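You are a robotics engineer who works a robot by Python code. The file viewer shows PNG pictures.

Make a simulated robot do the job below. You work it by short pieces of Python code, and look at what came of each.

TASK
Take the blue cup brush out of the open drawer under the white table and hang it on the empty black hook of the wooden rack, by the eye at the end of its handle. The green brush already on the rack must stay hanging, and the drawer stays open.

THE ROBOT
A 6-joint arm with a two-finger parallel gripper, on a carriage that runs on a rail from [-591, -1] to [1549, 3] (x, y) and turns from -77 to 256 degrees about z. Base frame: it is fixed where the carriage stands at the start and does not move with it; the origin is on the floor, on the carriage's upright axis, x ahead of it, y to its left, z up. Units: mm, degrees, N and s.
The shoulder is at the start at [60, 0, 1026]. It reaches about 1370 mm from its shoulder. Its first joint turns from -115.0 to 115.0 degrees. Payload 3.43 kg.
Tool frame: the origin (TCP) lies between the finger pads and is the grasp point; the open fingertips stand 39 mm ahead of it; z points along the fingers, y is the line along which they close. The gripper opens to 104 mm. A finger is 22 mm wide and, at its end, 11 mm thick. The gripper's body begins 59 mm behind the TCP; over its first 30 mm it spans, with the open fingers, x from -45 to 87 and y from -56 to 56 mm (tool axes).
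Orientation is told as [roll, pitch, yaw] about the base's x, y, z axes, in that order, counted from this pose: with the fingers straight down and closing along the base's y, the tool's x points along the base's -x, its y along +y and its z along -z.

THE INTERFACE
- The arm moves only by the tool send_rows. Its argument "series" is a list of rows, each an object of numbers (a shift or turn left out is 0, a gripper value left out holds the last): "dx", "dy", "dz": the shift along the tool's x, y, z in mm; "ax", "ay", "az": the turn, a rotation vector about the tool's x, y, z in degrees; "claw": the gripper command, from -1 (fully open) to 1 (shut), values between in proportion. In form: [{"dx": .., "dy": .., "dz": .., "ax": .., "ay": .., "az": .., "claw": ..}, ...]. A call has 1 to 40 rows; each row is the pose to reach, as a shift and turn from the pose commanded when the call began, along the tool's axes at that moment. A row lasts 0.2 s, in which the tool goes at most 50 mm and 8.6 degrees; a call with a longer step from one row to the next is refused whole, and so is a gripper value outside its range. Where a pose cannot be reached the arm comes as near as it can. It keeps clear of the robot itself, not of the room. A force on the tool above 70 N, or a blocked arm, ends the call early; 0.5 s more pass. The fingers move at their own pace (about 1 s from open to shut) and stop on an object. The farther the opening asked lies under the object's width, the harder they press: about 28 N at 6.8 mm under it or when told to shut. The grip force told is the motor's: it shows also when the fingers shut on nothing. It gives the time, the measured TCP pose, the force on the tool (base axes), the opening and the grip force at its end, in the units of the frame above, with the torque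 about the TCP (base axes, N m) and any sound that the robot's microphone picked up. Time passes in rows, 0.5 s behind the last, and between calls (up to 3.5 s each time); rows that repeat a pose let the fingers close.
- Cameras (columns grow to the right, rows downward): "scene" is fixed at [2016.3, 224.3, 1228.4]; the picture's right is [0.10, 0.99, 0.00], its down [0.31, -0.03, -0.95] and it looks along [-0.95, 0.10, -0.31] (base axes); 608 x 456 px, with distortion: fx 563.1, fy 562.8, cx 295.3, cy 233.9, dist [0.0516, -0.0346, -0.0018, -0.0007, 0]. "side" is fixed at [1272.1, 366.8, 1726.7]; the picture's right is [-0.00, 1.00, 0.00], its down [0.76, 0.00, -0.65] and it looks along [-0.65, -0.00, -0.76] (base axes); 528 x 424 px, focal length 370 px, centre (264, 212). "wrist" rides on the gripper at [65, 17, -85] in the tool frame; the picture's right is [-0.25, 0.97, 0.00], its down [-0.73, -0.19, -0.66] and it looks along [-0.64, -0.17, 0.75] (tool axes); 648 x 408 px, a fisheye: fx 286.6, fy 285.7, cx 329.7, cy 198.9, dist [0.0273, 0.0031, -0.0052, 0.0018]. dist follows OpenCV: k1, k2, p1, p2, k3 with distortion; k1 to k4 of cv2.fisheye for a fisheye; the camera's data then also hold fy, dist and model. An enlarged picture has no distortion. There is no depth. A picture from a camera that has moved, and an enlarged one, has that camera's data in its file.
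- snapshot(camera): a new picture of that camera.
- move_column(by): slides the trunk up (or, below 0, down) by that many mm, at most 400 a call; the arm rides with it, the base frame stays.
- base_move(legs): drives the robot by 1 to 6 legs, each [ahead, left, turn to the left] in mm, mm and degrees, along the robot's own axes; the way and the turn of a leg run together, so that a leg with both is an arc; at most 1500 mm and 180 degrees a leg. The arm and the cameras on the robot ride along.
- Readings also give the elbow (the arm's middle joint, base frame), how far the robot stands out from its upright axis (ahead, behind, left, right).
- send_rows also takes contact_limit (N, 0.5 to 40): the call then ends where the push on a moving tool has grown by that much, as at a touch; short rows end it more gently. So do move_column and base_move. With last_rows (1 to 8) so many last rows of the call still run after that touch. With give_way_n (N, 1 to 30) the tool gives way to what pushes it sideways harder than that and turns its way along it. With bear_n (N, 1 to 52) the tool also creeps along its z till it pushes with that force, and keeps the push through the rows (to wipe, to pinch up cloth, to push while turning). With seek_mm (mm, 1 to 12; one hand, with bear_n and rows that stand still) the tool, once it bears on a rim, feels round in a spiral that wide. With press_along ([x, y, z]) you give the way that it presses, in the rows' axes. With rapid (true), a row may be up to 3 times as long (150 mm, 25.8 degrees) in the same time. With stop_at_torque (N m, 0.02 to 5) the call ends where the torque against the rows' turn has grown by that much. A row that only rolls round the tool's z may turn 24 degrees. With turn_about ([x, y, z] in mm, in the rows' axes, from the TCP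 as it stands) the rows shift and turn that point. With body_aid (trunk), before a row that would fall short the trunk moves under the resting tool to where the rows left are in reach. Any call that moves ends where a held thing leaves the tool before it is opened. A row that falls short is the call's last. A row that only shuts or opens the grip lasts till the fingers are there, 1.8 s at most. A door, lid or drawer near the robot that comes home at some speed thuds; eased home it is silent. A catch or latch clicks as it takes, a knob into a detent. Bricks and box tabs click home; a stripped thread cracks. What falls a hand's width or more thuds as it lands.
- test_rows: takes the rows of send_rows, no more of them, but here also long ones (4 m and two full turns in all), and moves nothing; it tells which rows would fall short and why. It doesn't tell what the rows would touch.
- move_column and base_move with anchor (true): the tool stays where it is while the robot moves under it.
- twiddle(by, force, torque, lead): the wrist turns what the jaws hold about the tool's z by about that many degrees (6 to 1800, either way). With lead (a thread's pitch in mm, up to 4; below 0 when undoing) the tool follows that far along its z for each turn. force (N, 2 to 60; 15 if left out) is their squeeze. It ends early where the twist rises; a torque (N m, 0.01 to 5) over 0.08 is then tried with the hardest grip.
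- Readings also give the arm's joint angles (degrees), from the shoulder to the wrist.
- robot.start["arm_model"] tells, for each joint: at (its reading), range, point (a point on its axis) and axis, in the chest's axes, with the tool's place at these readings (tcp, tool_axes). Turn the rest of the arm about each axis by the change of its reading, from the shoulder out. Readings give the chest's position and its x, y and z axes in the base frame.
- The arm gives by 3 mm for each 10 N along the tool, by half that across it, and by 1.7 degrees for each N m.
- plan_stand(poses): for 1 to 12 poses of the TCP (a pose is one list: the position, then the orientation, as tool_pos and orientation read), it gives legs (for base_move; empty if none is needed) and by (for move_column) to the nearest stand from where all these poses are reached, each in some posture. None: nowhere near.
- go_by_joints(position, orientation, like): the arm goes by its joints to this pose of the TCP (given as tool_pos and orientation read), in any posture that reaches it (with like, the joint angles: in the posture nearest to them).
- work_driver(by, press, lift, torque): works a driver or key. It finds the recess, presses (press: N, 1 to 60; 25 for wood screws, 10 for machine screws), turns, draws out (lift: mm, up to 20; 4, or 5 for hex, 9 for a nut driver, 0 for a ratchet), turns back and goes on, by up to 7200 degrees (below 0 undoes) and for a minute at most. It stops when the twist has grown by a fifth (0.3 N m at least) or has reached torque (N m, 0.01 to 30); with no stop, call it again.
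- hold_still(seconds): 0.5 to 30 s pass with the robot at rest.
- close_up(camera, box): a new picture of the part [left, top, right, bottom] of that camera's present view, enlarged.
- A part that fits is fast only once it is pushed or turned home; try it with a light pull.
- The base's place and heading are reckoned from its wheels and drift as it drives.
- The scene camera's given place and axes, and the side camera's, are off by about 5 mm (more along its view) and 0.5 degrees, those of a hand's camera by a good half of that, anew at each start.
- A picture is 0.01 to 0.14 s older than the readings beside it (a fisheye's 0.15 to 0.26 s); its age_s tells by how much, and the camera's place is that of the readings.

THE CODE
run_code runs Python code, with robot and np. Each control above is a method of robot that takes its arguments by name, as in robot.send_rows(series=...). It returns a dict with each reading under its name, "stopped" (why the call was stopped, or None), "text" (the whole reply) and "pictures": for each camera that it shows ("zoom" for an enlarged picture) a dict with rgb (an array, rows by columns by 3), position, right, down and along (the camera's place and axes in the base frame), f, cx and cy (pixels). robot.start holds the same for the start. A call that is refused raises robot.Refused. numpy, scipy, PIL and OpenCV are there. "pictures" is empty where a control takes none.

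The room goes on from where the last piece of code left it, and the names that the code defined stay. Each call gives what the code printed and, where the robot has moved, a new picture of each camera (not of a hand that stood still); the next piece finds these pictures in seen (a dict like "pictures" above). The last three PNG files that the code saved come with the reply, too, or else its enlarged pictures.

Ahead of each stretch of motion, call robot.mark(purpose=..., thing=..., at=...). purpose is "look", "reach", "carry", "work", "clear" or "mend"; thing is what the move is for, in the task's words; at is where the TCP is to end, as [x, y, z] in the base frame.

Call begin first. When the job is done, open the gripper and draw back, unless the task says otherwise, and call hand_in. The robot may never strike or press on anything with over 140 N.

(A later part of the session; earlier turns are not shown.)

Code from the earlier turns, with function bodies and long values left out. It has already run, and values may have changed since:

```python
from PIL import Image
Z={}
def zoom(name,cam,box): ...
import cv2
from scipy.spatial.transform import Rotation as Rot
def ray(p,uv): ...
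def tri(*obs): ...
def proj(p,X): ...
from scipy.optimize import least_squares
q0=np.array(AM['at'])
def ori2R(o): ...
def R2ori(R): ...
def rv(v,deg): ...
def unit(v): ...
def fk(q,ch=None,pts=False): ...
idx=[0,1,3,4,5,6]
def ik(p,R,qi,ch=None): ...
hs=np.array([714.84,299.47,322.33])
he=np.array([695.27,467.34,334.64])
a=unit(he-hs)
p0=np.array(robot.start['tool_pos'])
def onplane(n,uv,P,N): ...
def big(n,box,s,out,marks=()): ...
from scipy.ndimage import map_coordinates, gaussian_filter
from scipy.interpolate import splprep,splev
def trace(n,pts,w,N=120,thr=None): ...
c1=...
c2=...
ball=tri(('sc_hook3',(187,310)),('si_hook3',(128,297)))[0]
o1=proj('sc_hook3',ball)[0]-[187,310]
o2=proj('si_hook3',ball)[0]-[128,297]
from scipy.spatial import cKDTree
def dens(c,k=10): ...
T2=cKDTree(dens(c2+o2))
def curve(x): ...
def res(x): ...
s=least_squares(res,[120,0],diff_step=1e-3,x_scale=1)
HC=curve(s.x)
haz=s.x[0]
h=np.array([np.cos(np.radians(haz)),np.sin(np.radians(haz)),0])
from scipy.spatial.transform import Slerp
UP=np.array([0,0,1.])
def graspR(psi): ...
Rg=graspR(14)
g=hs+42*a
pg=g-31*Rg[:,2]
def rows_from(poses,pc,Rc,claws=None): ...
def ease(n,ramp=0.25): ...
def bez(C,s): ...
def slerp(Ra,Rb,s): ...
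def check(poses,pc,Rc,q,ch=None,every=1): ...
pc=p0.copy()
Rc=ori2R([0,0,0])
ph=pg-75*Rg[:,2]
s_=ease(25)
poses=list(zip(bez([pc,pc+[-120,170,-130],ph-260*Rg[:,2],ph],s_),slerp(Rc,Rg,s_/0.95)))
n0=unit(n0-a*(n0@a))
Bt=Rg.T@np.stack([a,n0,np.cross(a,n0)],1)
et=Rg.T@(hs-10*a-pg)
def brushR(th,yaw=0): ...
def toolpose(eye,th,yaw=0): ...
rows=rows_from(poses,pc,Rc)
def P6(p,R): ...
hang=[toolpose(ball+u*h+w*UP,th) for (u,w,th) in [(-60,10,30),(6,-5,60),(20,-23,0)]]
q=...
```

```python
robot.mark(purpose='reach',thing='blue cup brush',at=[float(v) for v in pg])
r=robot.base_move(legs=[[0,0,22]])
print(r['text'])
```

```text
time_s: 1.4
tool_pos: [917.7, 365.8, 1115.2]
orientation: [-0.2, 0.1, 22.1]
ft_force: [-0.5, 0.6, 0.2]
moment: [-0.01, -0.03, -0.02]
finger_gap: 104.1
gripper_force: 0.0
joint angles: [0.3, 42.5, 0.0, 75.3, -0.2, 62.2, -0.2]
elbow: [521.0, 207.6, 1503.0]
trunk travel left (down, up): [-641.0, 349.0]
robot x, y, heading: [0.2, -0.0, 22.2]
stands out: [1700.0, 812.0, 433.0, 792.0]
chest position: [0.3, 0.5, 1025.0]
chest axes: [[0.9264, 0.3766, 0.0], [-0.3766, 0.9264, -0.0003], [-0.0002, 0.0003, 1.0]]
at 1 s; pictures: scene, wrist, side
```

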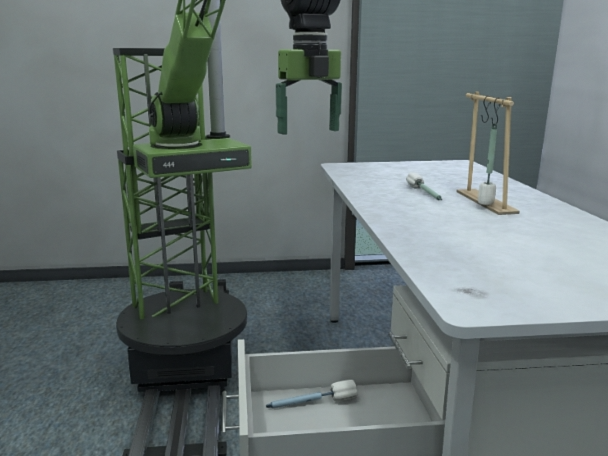

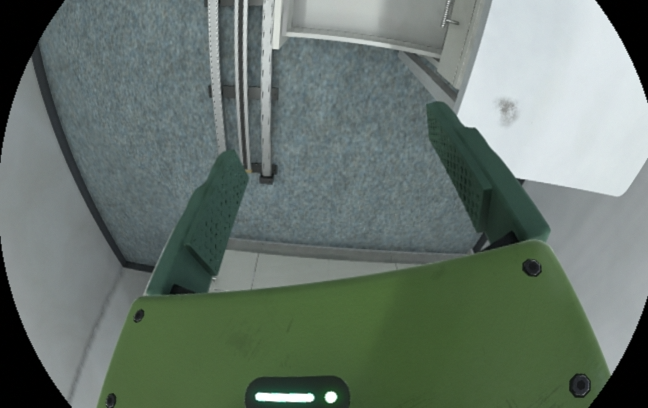

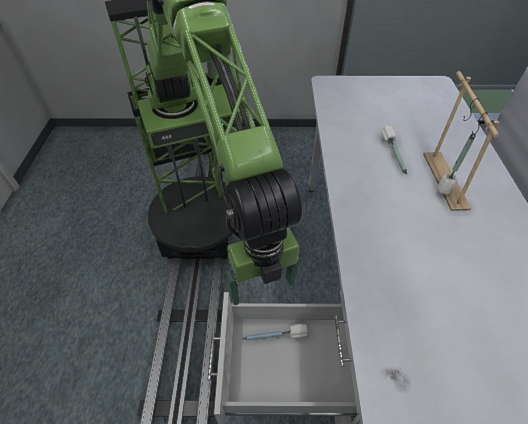

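```python
fk_local=fk
ST={}
def upd(r):
    ST['r']=r;ST['p']=np.array(r['tool_pos']);ST['R']=ori2R(r['orientation']);ST['q']=np.array(r['joint angles'])
    ST['cp']=np.array(r['chest position']);ST['cR']=Rot.from_matrix(np.array(r['chest axes']).T).as_matrix()
upd(r)
def fk(q,ch=None,pts=False):
    cp,cR=(ST['cp'],ST['cR']) if ch is None else ch
    p,R,L=fk_local(q,np.zeros(3),True)
    out=(cR@p+cp,cR@R)
    return out+(L@cR.T+cp,) if pts else out
print(fk(ST['q'])[0],ST['p'])
Z['sc_g1']=robot.close_up(camera='scene',box=[250,40,370,145])['pictures']['zoom'];G1=(ST['p'].copy(),ST['R'].copy())
Z['si_g1']=robot.close_up(camera='side',box=[215,225,315,310])['pictures']['zoom']
pc,Rc=ST['p'].copy(),ori2R([0,0,22.1])
s_=ease(22)
poses=list(zip(bez([pc,pc+[-90,10,-170],ph-200*Rg[:,2],ph],s_),slerp(Rc,Rg,s_/0.95)))
q=check(poses,pc,Rc,ST['q'],every=3)
cl=lambda w:1-2*w/104
claws=[cl(104+(46-104)*min(1,max(0,(s-0.05)/0.6))) for s in s_]
rows=rows_from(poses,pc,Rc,claws)
t=robot.test_rows(series=rows+rows_from([(pg,Rg)],pc,Rc))['text'];print(t)
if t.startswith('every'):
    r=robot.send_rows(series=rows);upd(r);print(r['text']);pc,Rc=poses[-1];print(pc,R2ori(Rc))
```

```text
[ 918.49  367.84 1114.49] [ 917.7  365.8 1115.2]
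0 [ 917.  366. 1113.] step 3 0.3 [ 0. 42. 76. -0. 62. -1.] 0.0
3 [ 887.  370. 1054.] step 33 3.6 [-1. 43. 83. -1. 55. -6.] 0.0
6 [836. 379. 940.] step 42 4.7 [ -3.  46.  93.  -4.  44. -15.] 0.0
9 [791. 386. 822.] step 42 4.7 [ -6.  52.  99.  -9.  34. -21.] 0.0
12 [752. 390. 700.] step 42 4.7 [ -8.  60. 102. -18.  25. -24.] 0.0
15 [722. 387. 577.] step 42 4.7 [ -9.  69. 102. -34.  19. -20.] 0.0
18 [707. 374. 464.] step 33 3.6 [-10.  78.  99. -52.  16. -13.] 0.0
21 [707. 367. 428.] step 3 0.0 [ -9.  80.  97. -56.  15.  -9.] 0.0
every row is in reach
time_s: 6.1
tool_pos: [707.1, 366.5, 428.6]
orientation: [-0.1, 14.4, 96.6]
ft_force: [-0.7, -0.3, -0.3]
moment: [0.01, -0.01, 0.01]
finger_gap: 45.5
gripper_force: 0.1
joint angles: [-9.4, 80.6, 0.0, 96.5, -55.9, 15.8, -9.5]
elbow: [642.5, 385.4, 1092.8]
joints allow a turn about the tool's z of: [180.0, -160.0]
trunk travel left (down, up): [-641.0, 349.0]
robot x, y, heading: [0.2, 0.1, 22.2]
stands out: [1699.0, 812.0, 433.0, 793.0]
chest position: [0.4, 0.3, 1025.0]
chest axes: [[0.9262, 0.377, 0.0], [-0.377, 0.9262, 0.0001], [0.0, -0.0001, 1.0]]
[707.02 366.55 428.23] [ 0.   14.   96.65]
at 6 s; pictures: scene, wrist, side, 038_zoom.png, 039_zoom.png
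```

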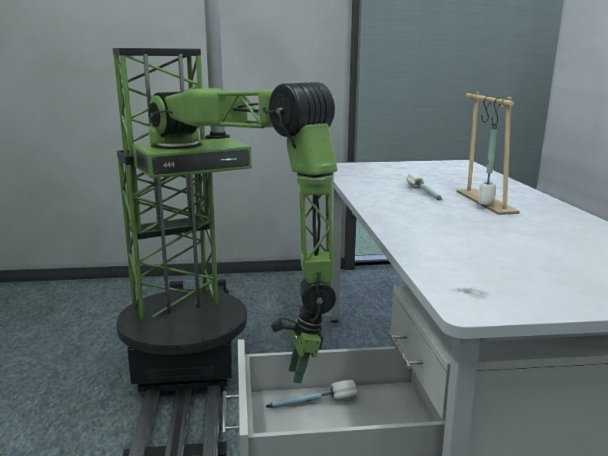

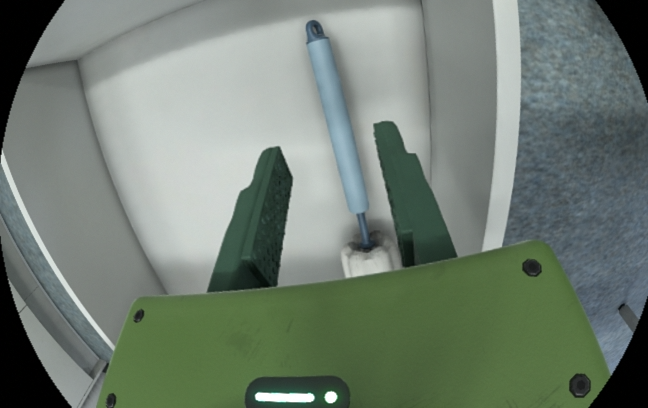

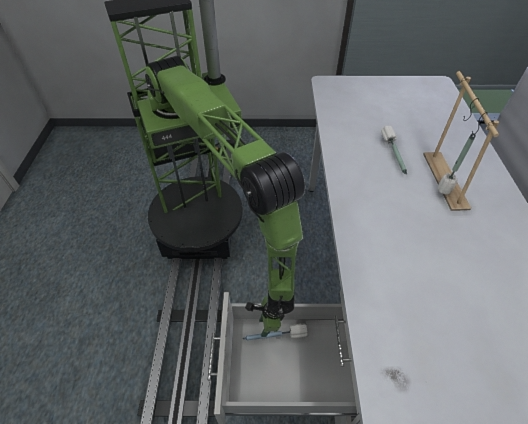

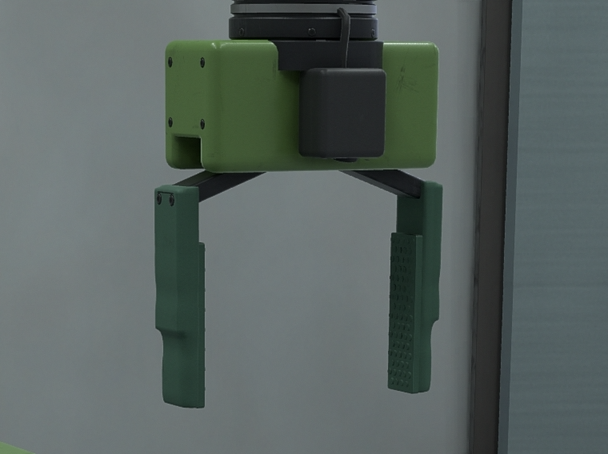

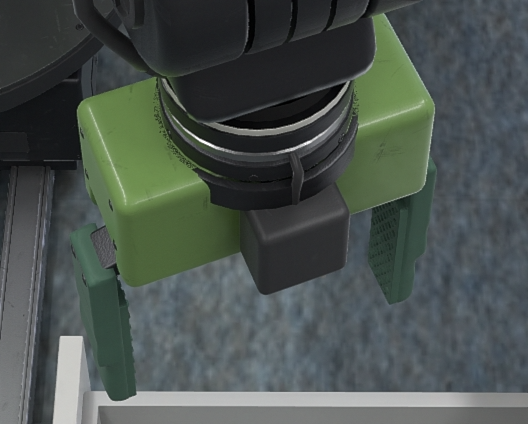

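```python
Z['w1']=seen['wrist'];H1=(ST['p'].copy(),ST['R'].copy())
def zoom(name,cam,box):
    p=robot.close_up(camera=cam,box=[int(b) for b in box])['pictures']['zoom'];Z[name]=p
    Image.fromarray(p['rgb']).save(name+'.png');print(name,p['rgb'].shape,p['f'],p['cx'],p['cy']);return p
zoom('sc_h1','scene',[255,345,345,412])
zoom('si_h1','side',[238,300,312,350])
zoom('w_eye1','wrist',[280,5,355,60])
```

```text
sc_h1 (454, 608, 3) 3811.3 272.1 -749.6
si_h1 (424, 528, 3) 2643.8 185.5 -594.3
w_eye1 (648, 648, 3) 2105.1 430.6 1720.0
at 6 s; pictures: sc_h1.png, si_h1.png, w_eye1.png
```

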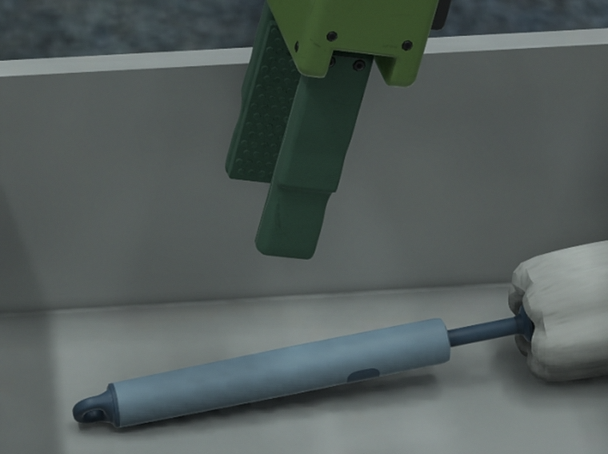

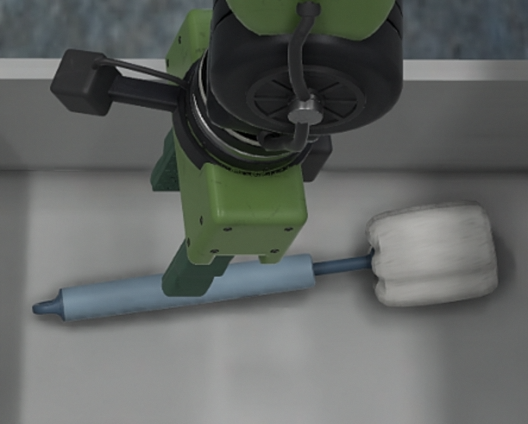

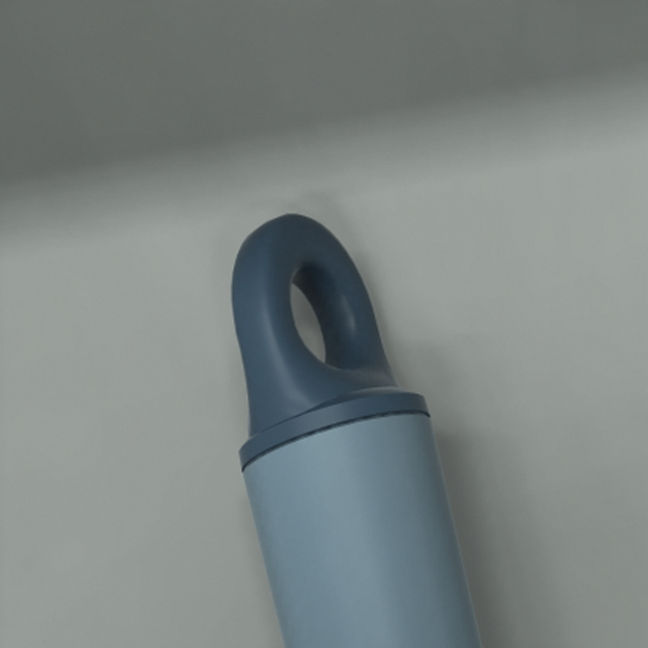

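```python
p,R=H1
T=lambda X:R.T@(np.array(X)-p)
for n,o in dict(
 nearL=[('sc_h1',(256,253)),('si_h1',(163,296))],
 nearR=[('sc_h1',(311,259)),('si_h1',(204,295))],
 farL=[('sc_h1',(229,177)),('si_h1',(154,191))]).items():
    X,e=tri(*o);print(n,X,e,T(X))
print('hs',T(hs),'he',T(he))
print('wrist proj hs',proj('w_eye1',hs),'obs',(335,441),' hend',proj('w1',[698.98,434.61,332.22]),proj('w1',he))
print(tri(('w_eye1',(335,441)),('sc_eye',(303,227))),tri(('w_eye1',(335,441)),('si_eye',(247,212))))
print(T(Z['w1']['position']),R.T@Z['w1']['along'])
def overlay(n,lines,out,s=1):
    im=np.ascontiguousarray(cv2.resize(Z[n]['rgb'],None,fx=s,fy=s,interpolation=cv2.INTER_CUBIC))
    for L,c in lines:
        uv=(proj(n,L)+.5)*s-.5
        cv2.polylines(im,[np.round(uv*16).astype(np.int32)],False,c,1,cv2.LINE_AA,4)
    Image.fromarray(im).save(out)
def fingers(p,R,gap,zt=39):
    L=[]
    for sg in (-1,1):
        y=sg*gap/2
        L.append((dens(np.array([[11,y,-30],[11,y,zt],[-11,y,zt],[-11,y,-30]]))@R.T+p,(255,0,0)))
        L.append((dens(np.array([[11,y,zt],[11,y+sg*11,zt],[-11,y+sg*11,zt],[-11,y,zt]]))@R.T+p,(255,255,0)))
    return L
L=fingers(p,R,45.5)+[(dens(np.array([hs,he]),30),(255,0,255))]
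overlay('w1',L,'o1.png',2);overlay('sc_h1',L,'o2.png');overlay('si_h1',L,'o3.png')
```

```text
nearL [743.77 353.53 406.95] [1.24, 1.24] [ 11.18 -34.89  25.28]
nearR [740.94 374.85 401.07] [0.85, 0.85] [-11.11 -34.53  25.63]
farL [687.33 348.43 406.15] [1.25, 1.25] [ 9.61 21.76 25.6 ]
hs [ 38.93   0.22 119.71] he [-121.71    0.28   65.76]
wrist proj hs [[318.04 378.96]] obs (335, 441)  hend [[359.89 214.21]] [[367.46 248.85]]
(array([713.92, 301.3 , 321.45]), [2.64, 2.64]) (array([714.21, 302.  , 319.91]), [1.8, 1.8])
[ 66.6   16.98 -84.01] [-0.64 -0.17  0.75]
at 6 s; pictures: o1.png, o2.png, o3.png
```

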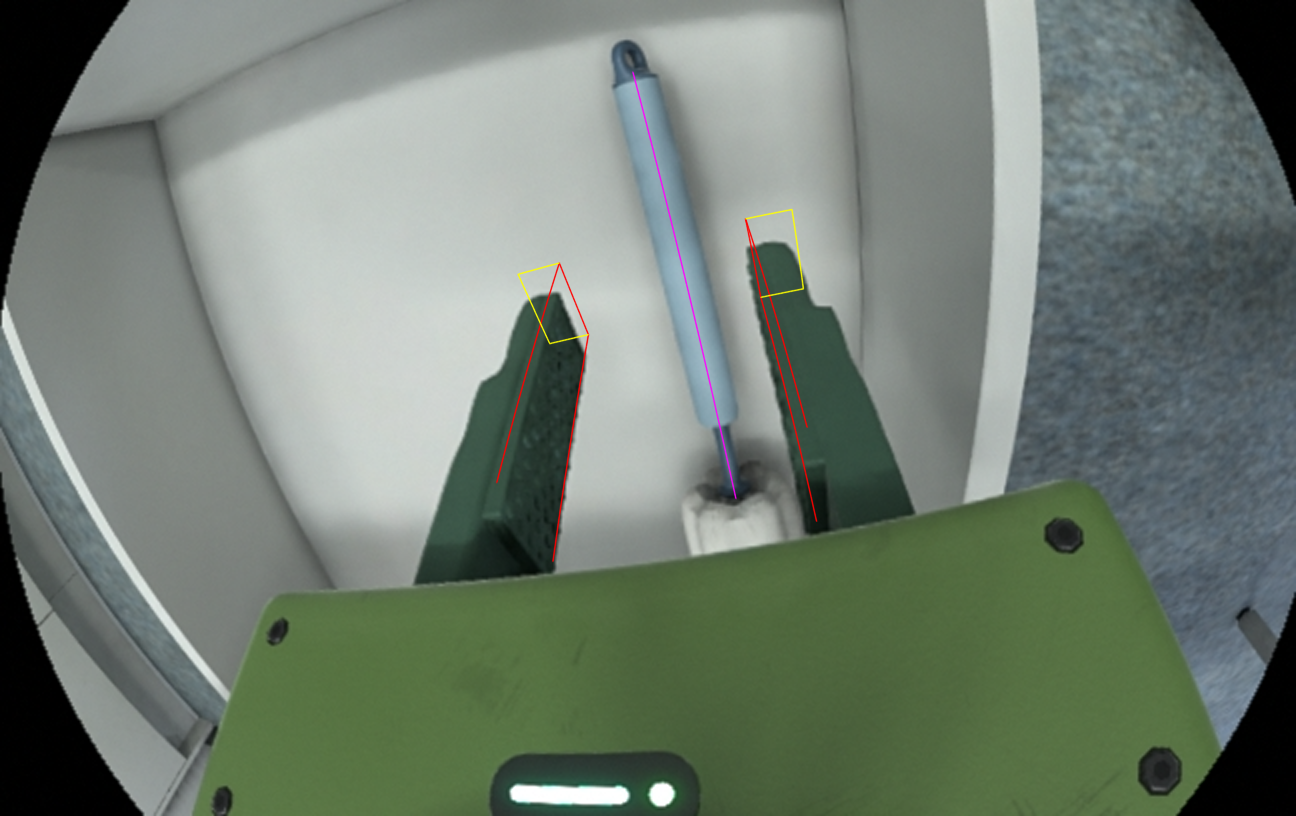

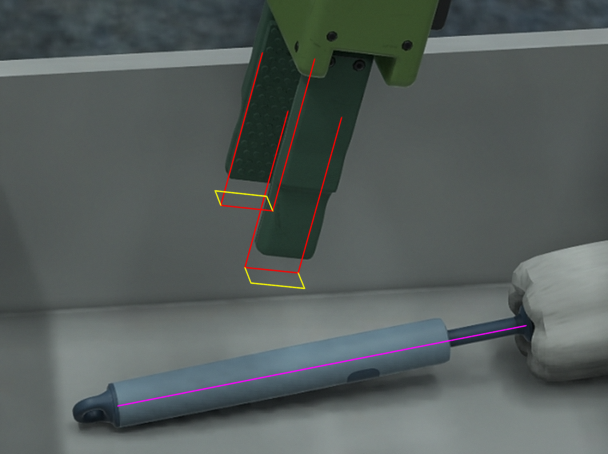

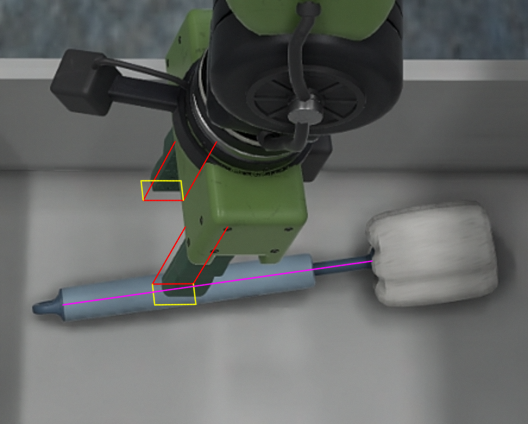

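```python
def go(poses,claws=None,test=True,**kw):
    global pc,Rc
    rows=rows_from(poses,pc,Rc,claws)
    if test:
        t=robot.test_rows(series=rows)['text']
        if not t.startswith('every'): print(t);return None
    r=robot.send_rows(series=rows,**kw);upd(r)
    print({k:r[k] for k in ['stopped','time_s','tool_pos','orientation','ft_force','moment','finger_gap','gripper_force','joint angles']})
    for l in r['text'].split('\n'):
        if l.split(':')[0] not in r or 'sound' in l or 'mean' in l: print(l)
    if r['stopped'] is None: pc,Rc=poses[-1]
    else: pc,Rc=ST['p'].copy(),ST['R'].copy()
    print('cmd',pc,R2ori(Rc));return r
tipz=lambda gap:39-(104-gap)/2*0.364
Rg=graspR(8)
g=hs+42*a+[-0.5,1,-2]      # handle axis in the robot's frame
floor=311.3
# low corner 1 mm over the floor with a gap of 29
k=(floor+1+11*np.sin(np.radians(8))+tipz(29)*np.cos(np.radians(8))-g[2])/np.cos(np.radians(8))
pg=g-k*Rg[:,2];print(k,pg,tipz(18))
p1=pg-6*Rg[:,2]
s_=ease(8,0.4)
poses=list(zip(bez([pc,p1-40*Rg[:,2],p1],s_),slerp(Rc,Rg,s_/0.8)))
check(poses,pc,Rc,ST['q'])
robot.mark(purpose='reach',thing='blue cup brush',at=[float(v) for v in pg])
r=go(poses,[cl(38),cl(29)]+[None]*6)
zoom('sc_h2','scene',[258,375,318,420])
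zoom('w_h2','wrist',[230,0,450,230])
```

```text
15.705966137887108 [709.24 344.25 338.93] 23.348
0 [707. 366. 426.] step 2 0.2 [ -9.  81.  97. -56.  15.  -9.] 0.0
1 [707. 363. 418.] step 9 0.8 [ -9.  81.  97. -58.  14.  -8.] 0.0
2 [708. 358. 403.] step 15 1.3 [ -8.  82.  96. -60.  12.  -7.] 0.0
3 [708. 354. 387.] step 17 1.5 [ -7.  83.  96. -62.  11.  -5.] 0.0
4 [709. 350. 371.] step 17 1.5 [ -7.  85.  95. -65.   9.  -3.] 0.0
5 [709. 347. 356.] step 15 0.8 [ -6.  86.  94. -67.   8.  -1.] 0.0
6 [709. 345. 347.] step 9 0.0 [ -6.  87.  93. -67.   8.  -1.] 0.0
7 [709. 345. 345.] step 2 0.0 [ -6.  87.  93. -67.   8.  -1.] 0.0
{'stopped': None, 'time_s': 8.1, 'tool_pos': [710.2, 344.4, 346.1], 'orientation': [0.0, 8.4, 96.5], 'ft_force': [0.2, 0.2, 0.0], 'moment': [0.05, -0.01, 0.03], 'finger_gap': 28.5, 'gripper_force': 0.0, 'joint angles': [-6.3, 86.9, 0.0, 92.7, -65.3, 8.6, -2.8]}
cmd [709.14 345.08 344.88] [ 0.    8.   96.65]
sc_h2 (454, 608, 3) 5722.1 377.8 -1431.6
w_h2 (648, 648, 3) 651.0 291.1 572.5
at 8 s; pictures: scene, wrist, side, sc_h2.png, w_h2.png
```

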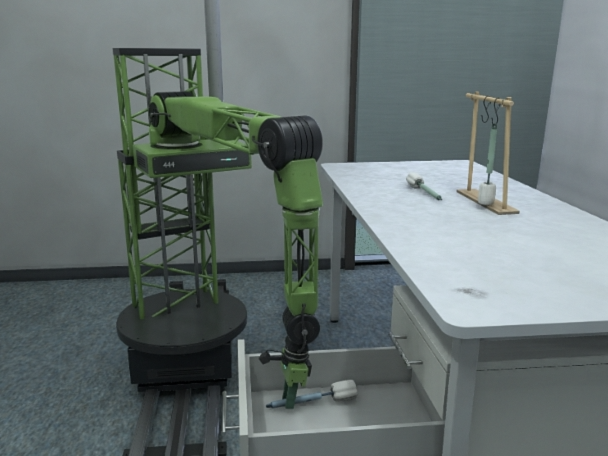

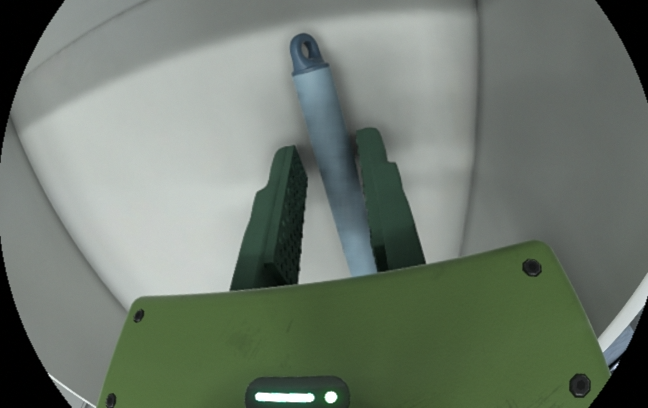

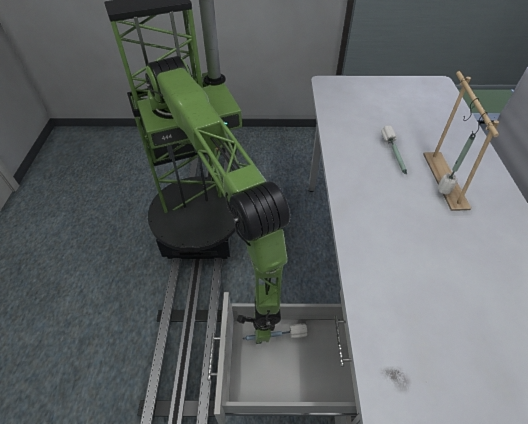

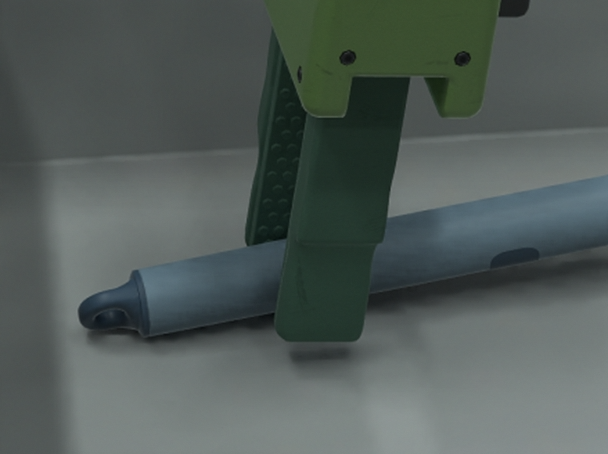

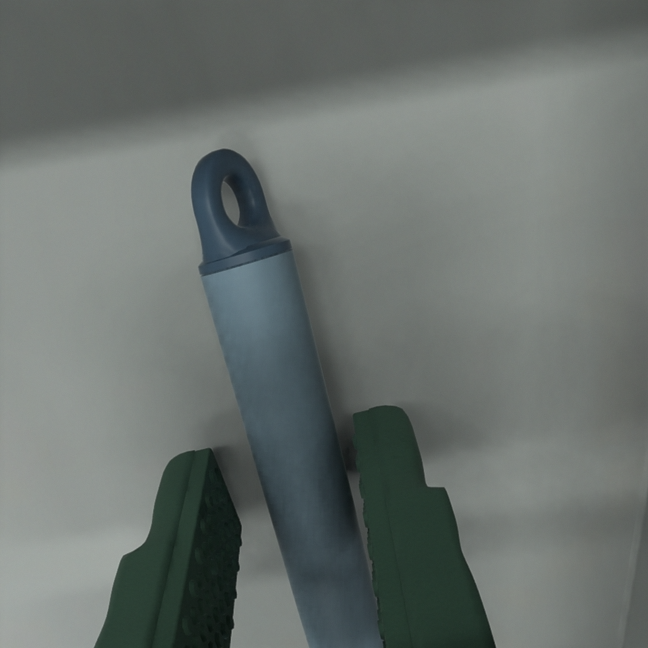

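```python
H2=(ST['p'].copy(),ST['R'].copy())
zoom('w_eye2','wrist',[275,22,345,92])
pg2=pc+6.8*Rg[:,2]+1.0*Rg[:,1]
r=go([(pc+(pg2-pc)*f,Rg) for f in (0.4,0.75,1.0)],contact_limit=3)
zoom('sc_h3','scene',[258,375,318,420])
zoom('w_h3','wrist',[230,0,450,230])
```

```text
w_eye2 (648, 648, 3) 2020.1 484.0 1438.5
{'stopped': "stopped in row 3: the force on the tool changed by as much as was asked; the commanded pose now lies on the row's line, as far along as the tool got", 'time_s': 9.6, 'tool_pos': [709.8, 342.9, 338.0], 'orientation': [0.0, 8.4, 96.5], 'ft_force': [0.1, -0.4, 0.6], 'moment': [0.04, 0.0, 0.0], 'finger_gap': 28.5, 'gripper_force': 0.1, 'joint angles': [-6.3, 87.4, 0.0, 92.3, -66.1, 8.6, -2.0]}
cmd [709.8 342.9 338. ] [ 0.   8.4 96.5]
sc_h3 (454, 608, 3) 5722.1 377.8 -1431.6
w_h3 (648, 648, 3) 651.0 291.1 572.5
at 10 s; pictures: scene, wrist, side, w_eye2.png, sc_h3.png, w_h3.png
```

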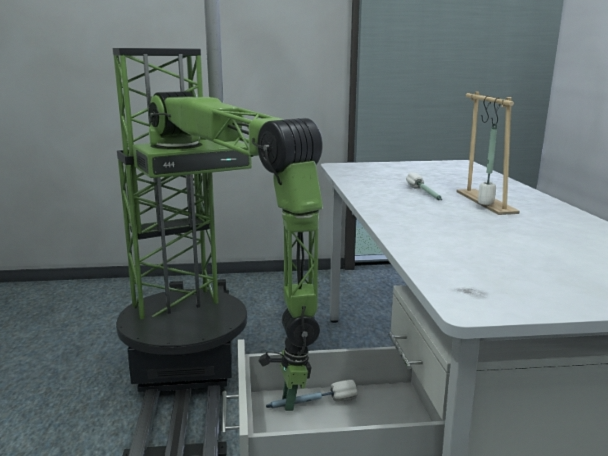

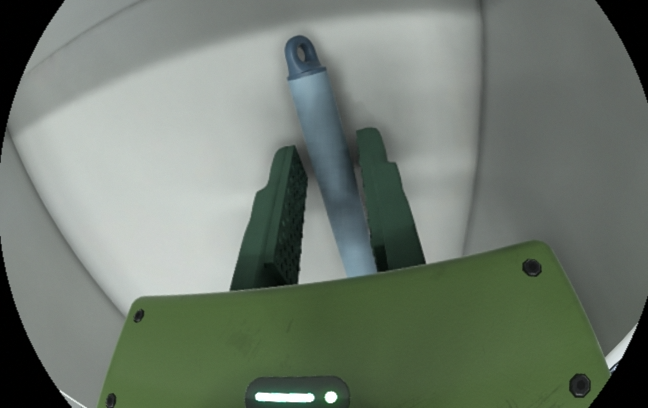

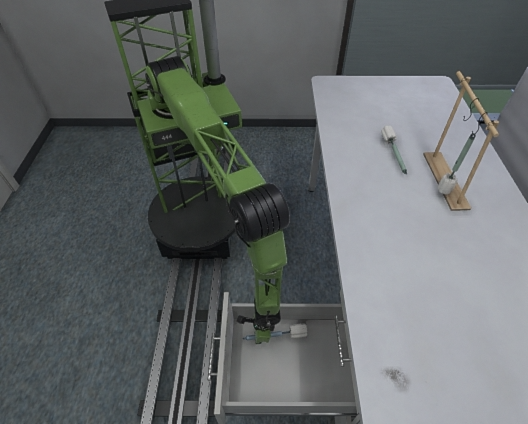

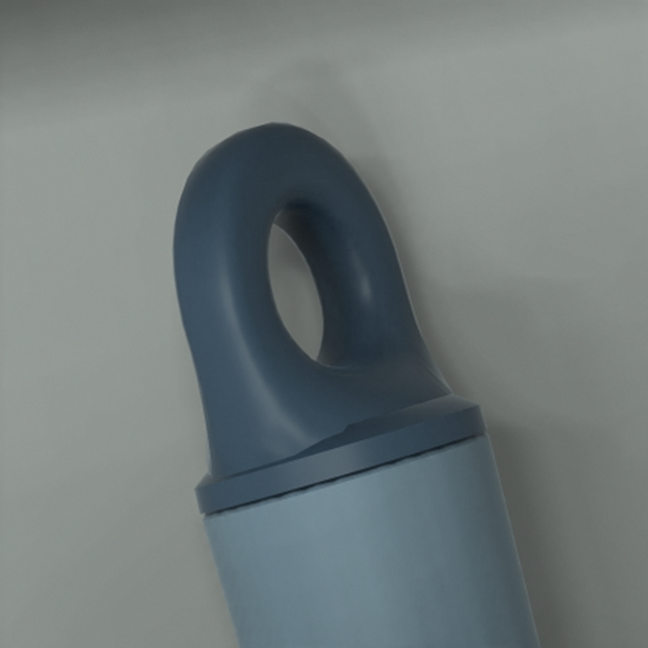

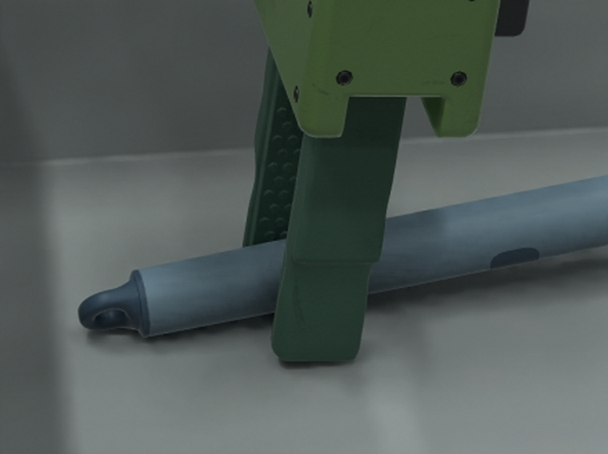

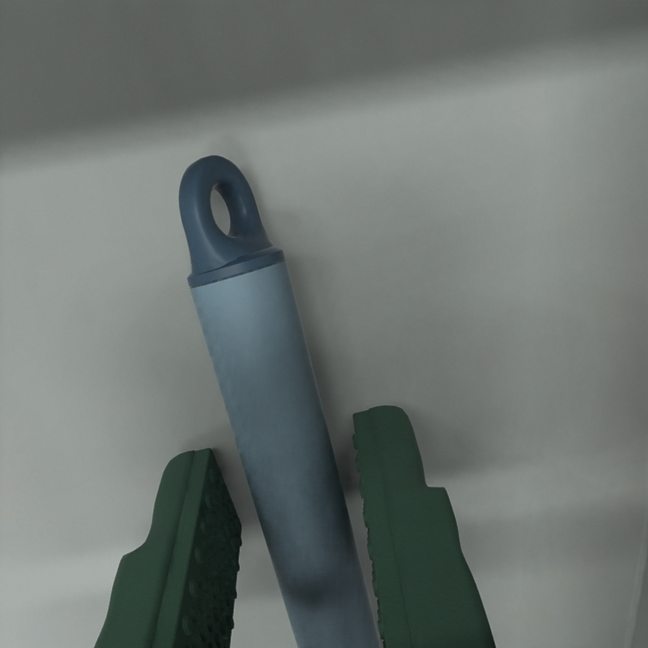

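```python
H3=(ST['p'].copy(),ST['R'].copy())
zoom('w_eye3','wrist',[270,24,340,94])
Rc=Rg.copy()
r=go([(pc,Rc)],[1],test=False)
zoom('w_eye4','wrist',[270,24,340,94])
zoom('sc_h4','scene',[258,375,318,420])
```

```text
w_eye3 (648, 648, 3) 2022.9 524.9 1423.3
{'stopped': None, 'time_s': 10.3, 'tool_pos': [710.2, 342.6, 338.5], 'orientation': [0.0, 8.4, 96.5], 'ft_force': [-0.1, -0.6, 0.7], 'moment': [0.01, 0.0, -0.02], 'finger_gap': 17.6, 'gripper_force': 27.9, 'joint angles': [-6.2, 87.4, 0.0, 92.4, -66.6, 8.5, -1.6]}
mean force: [0.17, -0.26, -0.54]
cmd [709.8 342.9 338. ] [ 0.    8.   96.65]
w_eye4 (648, 648, 3) 2022.9 524.9 1423.3
sc_h4 (454, 608, 3) 5722.1 377.8 -1431.6
at 10 s; pictures: scene, wrist, side, w_eye3.png, w_eye4.png, sc_h4.png
```

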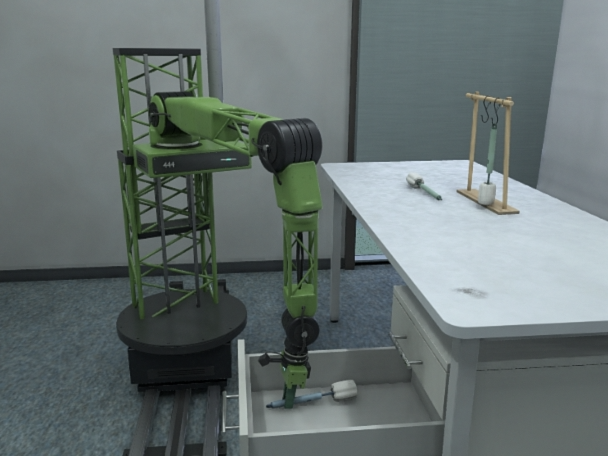

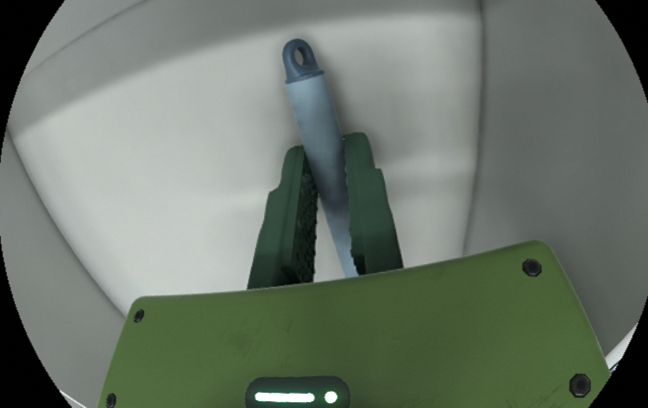

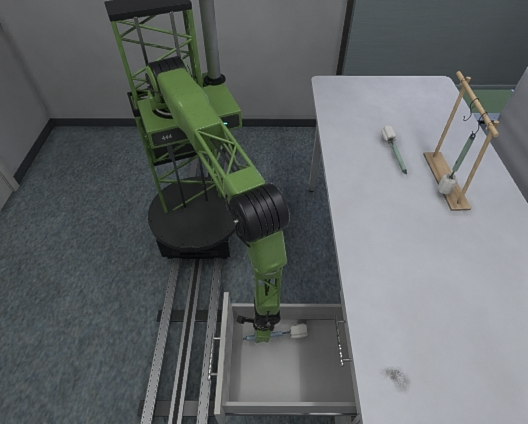

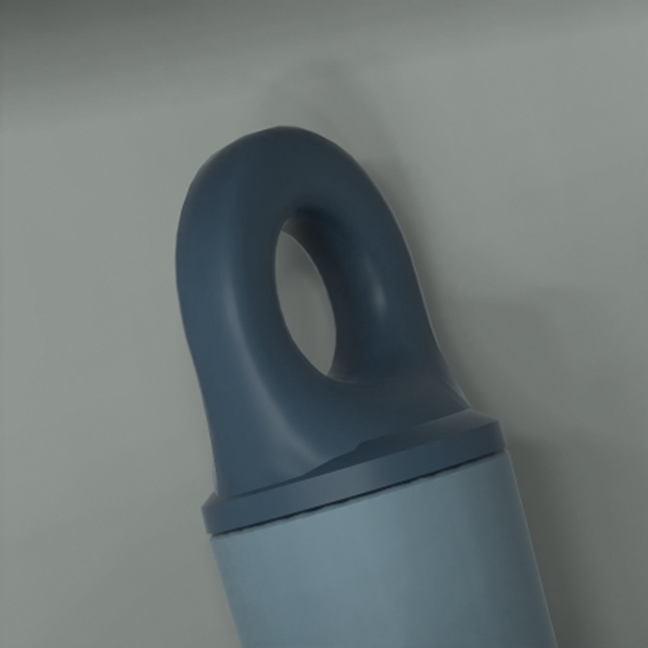

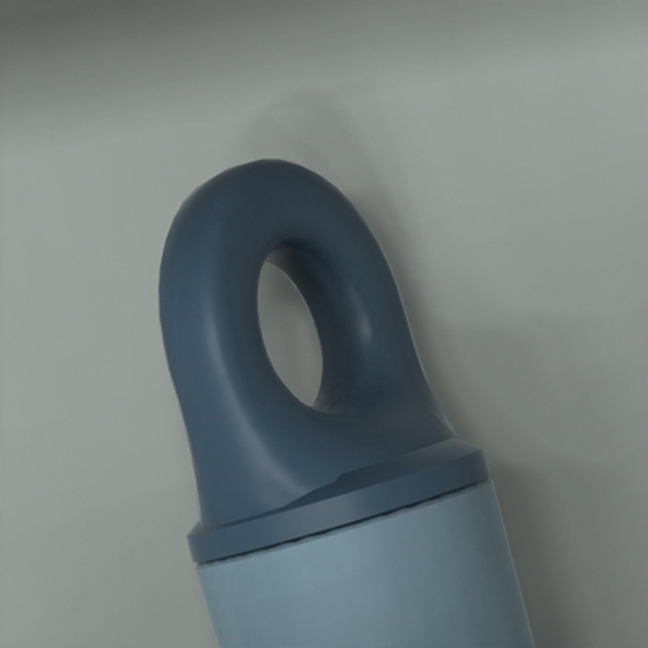

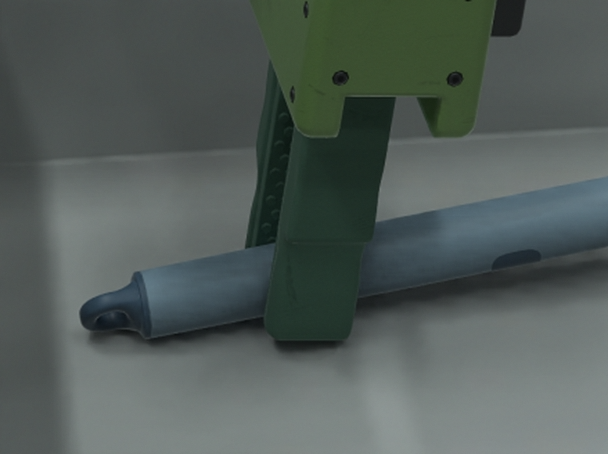

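```python
p,R=ST['p'],ST['R']
H4=(p.copy(),R.copy())
o,d=ray(Z['w_eye4'],(291,334));print(T(o),R.T@d,[T(o+d*l) for l in (105,110,115)])
X,e=tri(('w_eye4',(291,334)),('sc_h4',(108,315)));print(X,e,T(X))
print(T(hs-10*a),R.T@a)
Bt=R.T@np.stack([a,n0,np.cross(a,n0)],1);et=T(X);et[1]=0
DELTA=45
pp,Rp=toolpose(ball-90*h+15*UP,32)
Rz=rv(UP,-DELTA);pl,Rl=Rz@pp,Rz@Rp
print(pl,R2ori(Rl),np.degrees(Rot.from_matrix(Rc.T@Rl).magnitude()))
N=30
s_=ease(N,0.25)
sm=lambda x:(lambda t:t*t*(3-2*t))(np.clip(x,0,1))
sr=np.r_[np.zeros(4),ease(N-4,0.25)]
poses=list(zip(bez([pc,pc+[0,0,250],pl+[-60,-30,-180],pl],s_),slerp(Rc,Rl,sr)))
q=check(poses,pc,Rc,ST['q'])
for i,(p_,R_) in enumerate(poses):
    if i%2==0: print(i,'head end',(p_+R_@(et+245*Bt[:,0])).round(0),'cam',(p_+R_@[87,17,-85]).round(0))
print(robot.test_rows(series=rows_from(poses,pc,Rc))['text'])
```

```text
[ 65.39  17.35 -83.64] [-0.19 -0.15  0.97] [array([45.96,  1.33, 18.29]), array([45.03,  0.57, 23.14]), array([44.11, -0.19, 28.  ])]
[715.36 292.31 319.82] [2.74, 2.74] [47.28  0.56 25.87]
[50.31  0.25 24.51] [-0.98  0.   -0.22]
[ 854.28  384.5  1009.67] [ 75.91  63.42 -84.58] 137.00341602820546
0 [710. 343. 339.] step 1 0.0 [ -6.  87.  93. -68.   8.  -0.] 0.0
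1 [710. 343. 344.] step 5 0.0 [ -6.  87.  93. -68.   8.  -0.] 0.0
2 [710. 343. 355.] step 10 0.0 [ -6.  86.  94. -68.   8.  -0.] 0.0
3 [710. 343. 371.] step 16 0.0 [ -6.  85.  95. -67.   8.  -1.] 0.0
4 [711. 343. 392.] step 22 0.3 [ -6.  83.  97. -67.   8.  -1.] 0.0
5 [713. 343. 418.] step 26 1.4 [ -6.  81.  99. -70.   9.   1.] 0.0
6 [715. 344. 447.] step 29 2.9 [ -7.  79. 101. -76.  11.   5.] 0.0
7 [718. 344. 476.] step 30 4.4 [ -8.  76. 103. -83.  14.   9.] 0.0
8 [721. 345. 506.] step 30 5.6 [ -9.  74. 105. -89.  17.  12.] 0.0
9 [726. 345. 535.] step 30 6.5 [-10.  72. 107. -95.  21.  14.] 0.0
10 [731. 346. 564.] step 30 6.8 [ -10.   70.  108. -100.   26.   15.] 0.0
11 [736. 347. 593.] step 30 6.8 [ -11.   68.  110. -103.   30.   14.] 0.0
12 [742. 349. 622.] step 30 6.8 [ -12.   67.  112. -107.   34.   13.] 0.0
13 [748. 350. 651.] step 30 6.8 [ -13.   65.  114. -110.   39.   12.] 0.0
14 [755. 351. 680.] step 30 6.8 [ -13.   63.  115. -114.   43.   10.] 0.0
15 [762. 353. 709.] step 30 6.8 [ -13.   62.  117. -117.   47.    8.] 0.0
16 [769. 355. 738.] step 30 6.8 [ -13.   60.  118. -121.   51.    6.] 0.0
17 [777. 357. 766.] step 30 6.8 [ -13.   59.  119. -125.   55.    3.] 0.0
18 [785. 359. 794.] step 30 6.8 [ -13.   57.  120. -129.   58.    0.] 0.0
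19 [794. 361. 823.] step 30 6.8 [ -12.   56.  121. -133.   62.   -3.] 0.0
20 [802. 364. 851.] step 30 6.8 [ -12.   54.  122. -138.   64.   -6.] 0.0
21 [811. 367. 879.] step 30 6.8 [ -11.   53.  123. -142.   67.  -10.] 0.0
22 [820. 370. 907.] step 30 6.8 [ -10.   51.  123. -147.   69.  -13.] 0.0
23 [829. 373. 934.] step 29 6.8 [  -8.   50.  123. -153.   70.  -17.] 0.0
24 [837. 377. 958.] step 26 6.5 [  -7.   48.  123. -158.   71.  -20.] 0.0
25 [844. 380. 979.] step 22 5.6 [  -6.   47.  123. -163.   72.  -23.] 0.0
26 [849. 382. 994.] step 16 4.4 [  -5.   47.  123. -167.   72.  -25.] 0.0
27 [ 852.  384. 1004.] step 10 2.9 [  -5.   46.  123. -170.   72.  -27.] 0.0
28 [ 854.  384. 1009.] step 5 1.4 [  -4.   46.  123. -171.   72.  -28.] 0.0
29 [ 854.  384. 1010.] step 1 0.3 [  -4.   46.  123. -171.   72.  -28.] 0.0
0 head end [687. 535. 340.] cam [702. 267. 435.]
2 head end [687. 535. 355.] cam [702. 267. 451.]
4 head end [687. 535. 392.] cam [703. 268. 489.]
6 head end [680. 534. 439.] cam [708. 271. 546.]
8 head end [664. 528. 478.] cam [715. 280. 610.]
10 head end [647. 512. 509.] cam [723. 293. 675.]
12 head end [638. 490. 539.] cam [731. 307. 737.]
14 head end [639. 462. 571.] cam [738. 321. 798.]
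16 head end [650. 431. 605.] cam [744. 334. 856.]
18 head end [671. 398. 643.] cam [751. 347. 912.]
20 head end [702. 365. 685.] cam [757. 358. 965.]
22 head end [741. 335. 734.] cam [ 764.  368. 1016.]
24 head end [784. 311. 784.] cam [ 770.  376. 1061.]
26 head end [820. 296. 823.] cam [ 774.  381. 1091.]
28 head end [835. 290. 840.] cam [ 776.  383. 1103.]
would fall short: row 27, 28, 29, 30 (row 27: joint 4 at its end (1 is at the shoulder); short by 8.0 mm and 3.0 degrees; another posture of the arm reaches the last pose; with body_aid the robot looks for a place from which the rows are in reach)
at 10 s; pictures: scene, wrist, side
```

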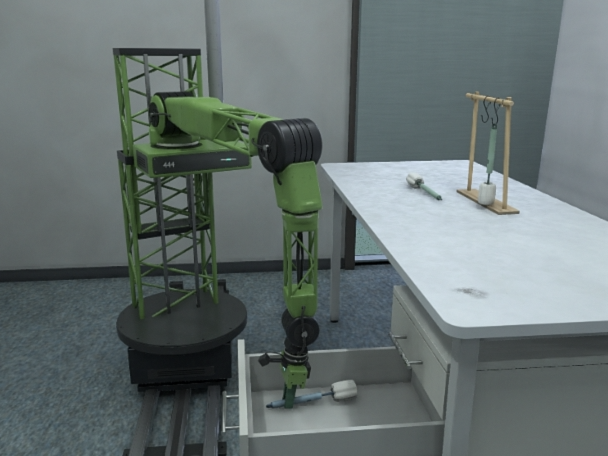

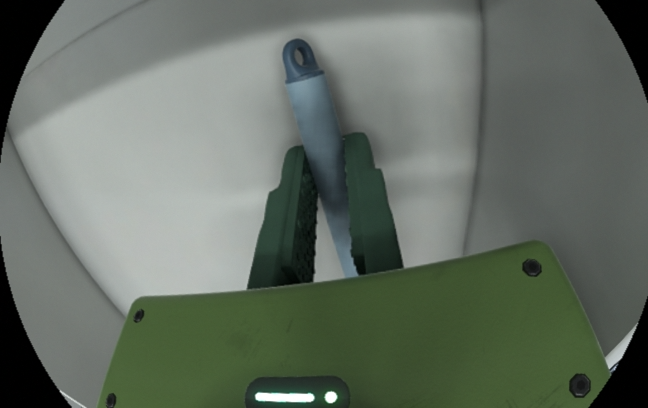

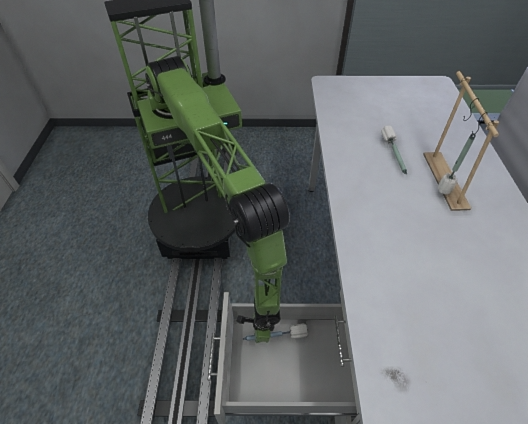

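```python
keys=[(-90,15,32),(-20,5,30),(0,0,35),(6,-5,60),(8,-14,65),(14,-21,30),(20,-23,0)]
for cx,hd in [(150,75),(220,80),(280,85)]:
    ch=(np.array([cx,0.5,1025.]),rv(UP,hd));print(cx,hd)
    q=np.array([-5,46,0,120,-150,70,-28.])
    for (u,w,th) in keys:
        p_,R_=toolpose(ball+u*h+w*UP,th);q,e=ik(p_,R_,q,ch);L=fk(q,ch,True)[2];print('  ',th,p_.round(0),q[idx].round(0),round(e,1),L[5].round(0))
    q,e=ik(p_-130*unit(R_[:,2]*[1,1,0])+30*UP,R_,q,ch);print('   back',q[idx].round(0),fk(q,ch,True)[2][5])
```

```text
150 75
   32 [ 332.  876. 1010.] [  -9.   45.  127. -159.   76.  -29.] 0.0 [ 236.  686. 1033.]
   30 [300. 940. 998.] [ -12.   48.  119. -155.   73.  -30.] 0.0 [ 203.  749. 1017.]
   35 [292. 954. 997.] [ -13.   47.  117. -153.   68.  -35.] 0.0 [ 195.  765. 1026.]
   60 [ 295.  949. 1011.] [ -13.   43.  115. -141.   50.  -65.] 0.0 [ 187.  781. 1090.]
   65 [ 295.  949. 1006.] [ -14.   43.  114. -137.   47.  -72.] 0.0 [ 183.  788. 1094.]
   30 [284. 970. 972.] [ -13.   51.  115. -154.   72.  -31.] 0.0 [188. 779. 991.]
   0 [270. 997. 959.] [ -15.   58.  109. -153.   91.   -6.] 0.0 [171. 813. 913.]
   back [ -20.   53.  125. -147.  101.   -1.] [108.84 698.76 942.69]
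220 80
   32 [ 332.  876. 1010.] [ -10.   45.  128. -153.   77.  -29.] 0.0 [ 236.  686. 1033.]
   30 [300. 940. 998.] [ -12.   48.  119. -150.   74.  -31.] 0.0 [ 203.  749. 1017.]
   35 [292. 954. 997.] [ -13.   47.  117. -148.   69.  -37.] 0.0 [ 195.  765. 1026.]
   60 [ 295.  949. 1011.] [ -13.   43.  115. -135.   51.  -67.] 0.0 [ 187.  781. 1090.]
   65 [ 295.  949. 1006.] [ -14.   43.  114. -131.   49.  -74.] 0.0 [ 183.  788. 1094.]
   30 [284. 970. 972.] [ -13.   51.  115. -148.   73.  -32.] 0.0 [188. 779. 991.]
   0 [270. 997. 959.] [ -15.   58.  109. -148.   92.   -7.] 0.0 [171. 813. 913.]
   back [ -21.   53.  124. -141.  100.   -2.] [108.84 698.76 942.69]
280 85
   32 [ 332.  876. 1010.] [ -10.   45.  127. -148.   77.  -30.] 0.0 [ 236.  686. 1033.]
   30 [300. 940. 998.] [ -12.   48.  119. -145.   74.  -32.] 0.0 [ 203.  749. 1017.]
   35 [292. 954. 997.] [ -12.   48.  117. -143.   69.  -38.] 0.0 [ 195.  765. 1026.]
   60 [ 295.  949. 1011.] [ -13.   43.  114. -130.   52.  -69.] 0.0 [ 187.  781. 1090.]
   65 [ 295.  949. 1006.] [ -13.   43.  113. -126.   50.  -76.] 0.0 [ 183.  788. 1094.]
   30 [284. 970. 972.] [ -13.   51.  115. -144.   73.  -33.] 0.0 [188. 779. 991.]
   0 [270. 997. 959.] [ -14.   58.  109. -144.   92.   -8.] 0.0 [171. 813. 913.]
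   back [ -20.   54.  122. -137.  100.   -3.] [108.84 698.76 942.69]
at 10 s; pictures: none, as the robot has not moved
```

```python
CX,HD=200,87
Rz=ST['cR']@rv(UP,HD).T
pl=ST['cp']+Rz@(pp-np.array([CX,0.5,1025.]));Rl=Rz@Rp
N=28
s_=ease(N,0.25);sr=np.r_[np.zeros(3),ease(N-3,0.25)]
poses=list(zip(bez([pc,pc+[0,0,250],pl+[-40,30,-180],pl],s_),slerp(Rc,Rl,sr)))
q=check(poses,pc,Rc,ST['q'],every=2)
for i,(p_,R_) in enumerate(poses[:14]):
    print(i,'head end',(p_+R_@(et+245*Bt[:,0])).round(0),'cam',(p_+R_@[87,17,-85]).round(0))
print(robot.test_rows(series=rows_from(poses,pc,Rc))['text'])
```

```text
0 [710. 343. 339.] step 1 0.0 [ -6.  87.  93. -68.   8.  -0.] 0.0
2 [710. 343. 358.] step 12 0.0 [ -6.  86.  94. -68.   8.  -0.] 0.0
4 [712. 342. 402.] step 25 1.4 [ -6.  82.  98. -71.   9.   2.] 0.0
6 [717. 338. 462.] step 31 4.2 [ -7.  77. 102. -80.  14.   6.] 0.0
8 [726. 333. 525.] step 32 6.1 [ -9.  73. 106. -88.  22.   8.] 0.0
10 [738. 326. 587.] step 32 6.3 [-10.  69. 109. -95.  31.   7.] 0.0
12 [752. 317. 649.] step 32 6.3 [ -11.   65.  112. -101.   39.    4.] 0.0
14 [767. 307. 710.] step 32 6.3 [ -11.   62.  116. -108.   47.    0.] 0.0
16 [784. 297. 771.] step 32 6.3 [ -10.   58.  119. -115.   55.   -4.] 0.0
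18 [801. 286. 831.] step 32 6.3 [  -9.   55.  122. -123.   62.   -9.] 0.0
20 [818. 274. 891.] step 32 6.3 [  -7.   52.  124. -132.   68.  -15.] 0.0
22 [834. 263. 949.] step 29 6.1 [  -4.   48.  126. -143.   73.  -21.] 0.0
24 [845. 256. 991.] step 19 4.2 [  -1.   46.  127. -151.   76.  -27.] 0.0
26 [ 849.  253. 1008.] step 6 1.4 [  -0.   45.  128. -155.   77.  -29.] 0.0
27 [ 849.  253. 1010.] step 1 0.3 [  -0.   45.  128. -155.   77.  -29.] 0.0
0 head end [687. 535. 340.] cam [702. 267. 436.]
1 head end [687. 535. 346.] cam [702. 267. 442.]
2 head end [687. 535. 358.] cam [702. 267. 454.]
3 head end [687. 535. 377.] cam [702. 267. 473.]
4 head end [685. 534. 398.] cam [704. 267. 499.]
5 head end [680. 531. 421.] cam [707. 269. 530.]
6 head end [674. 526. 443.] cam [711. 271. 564.]
7 head end [667. 519. 462.] cam [716. 274. 599.]
8 head end [659. 509. 480.] cam [721. 277. 634.]
9 head end [654. 497. 497.] cam [726. 281. 669.]
10 head end [650. 482. 514.] cam [730. 284. 702.]
11 head end [648. 465. 531.] cam [735. 287. 735.]
12 head end [649. 447. 549.] cam [740. 289. 768.]
13 head end [651. 427. 567.] cam [744. 291. 799.]
every row is in reach
at 10 s; pictures: scene, wrist, side
```

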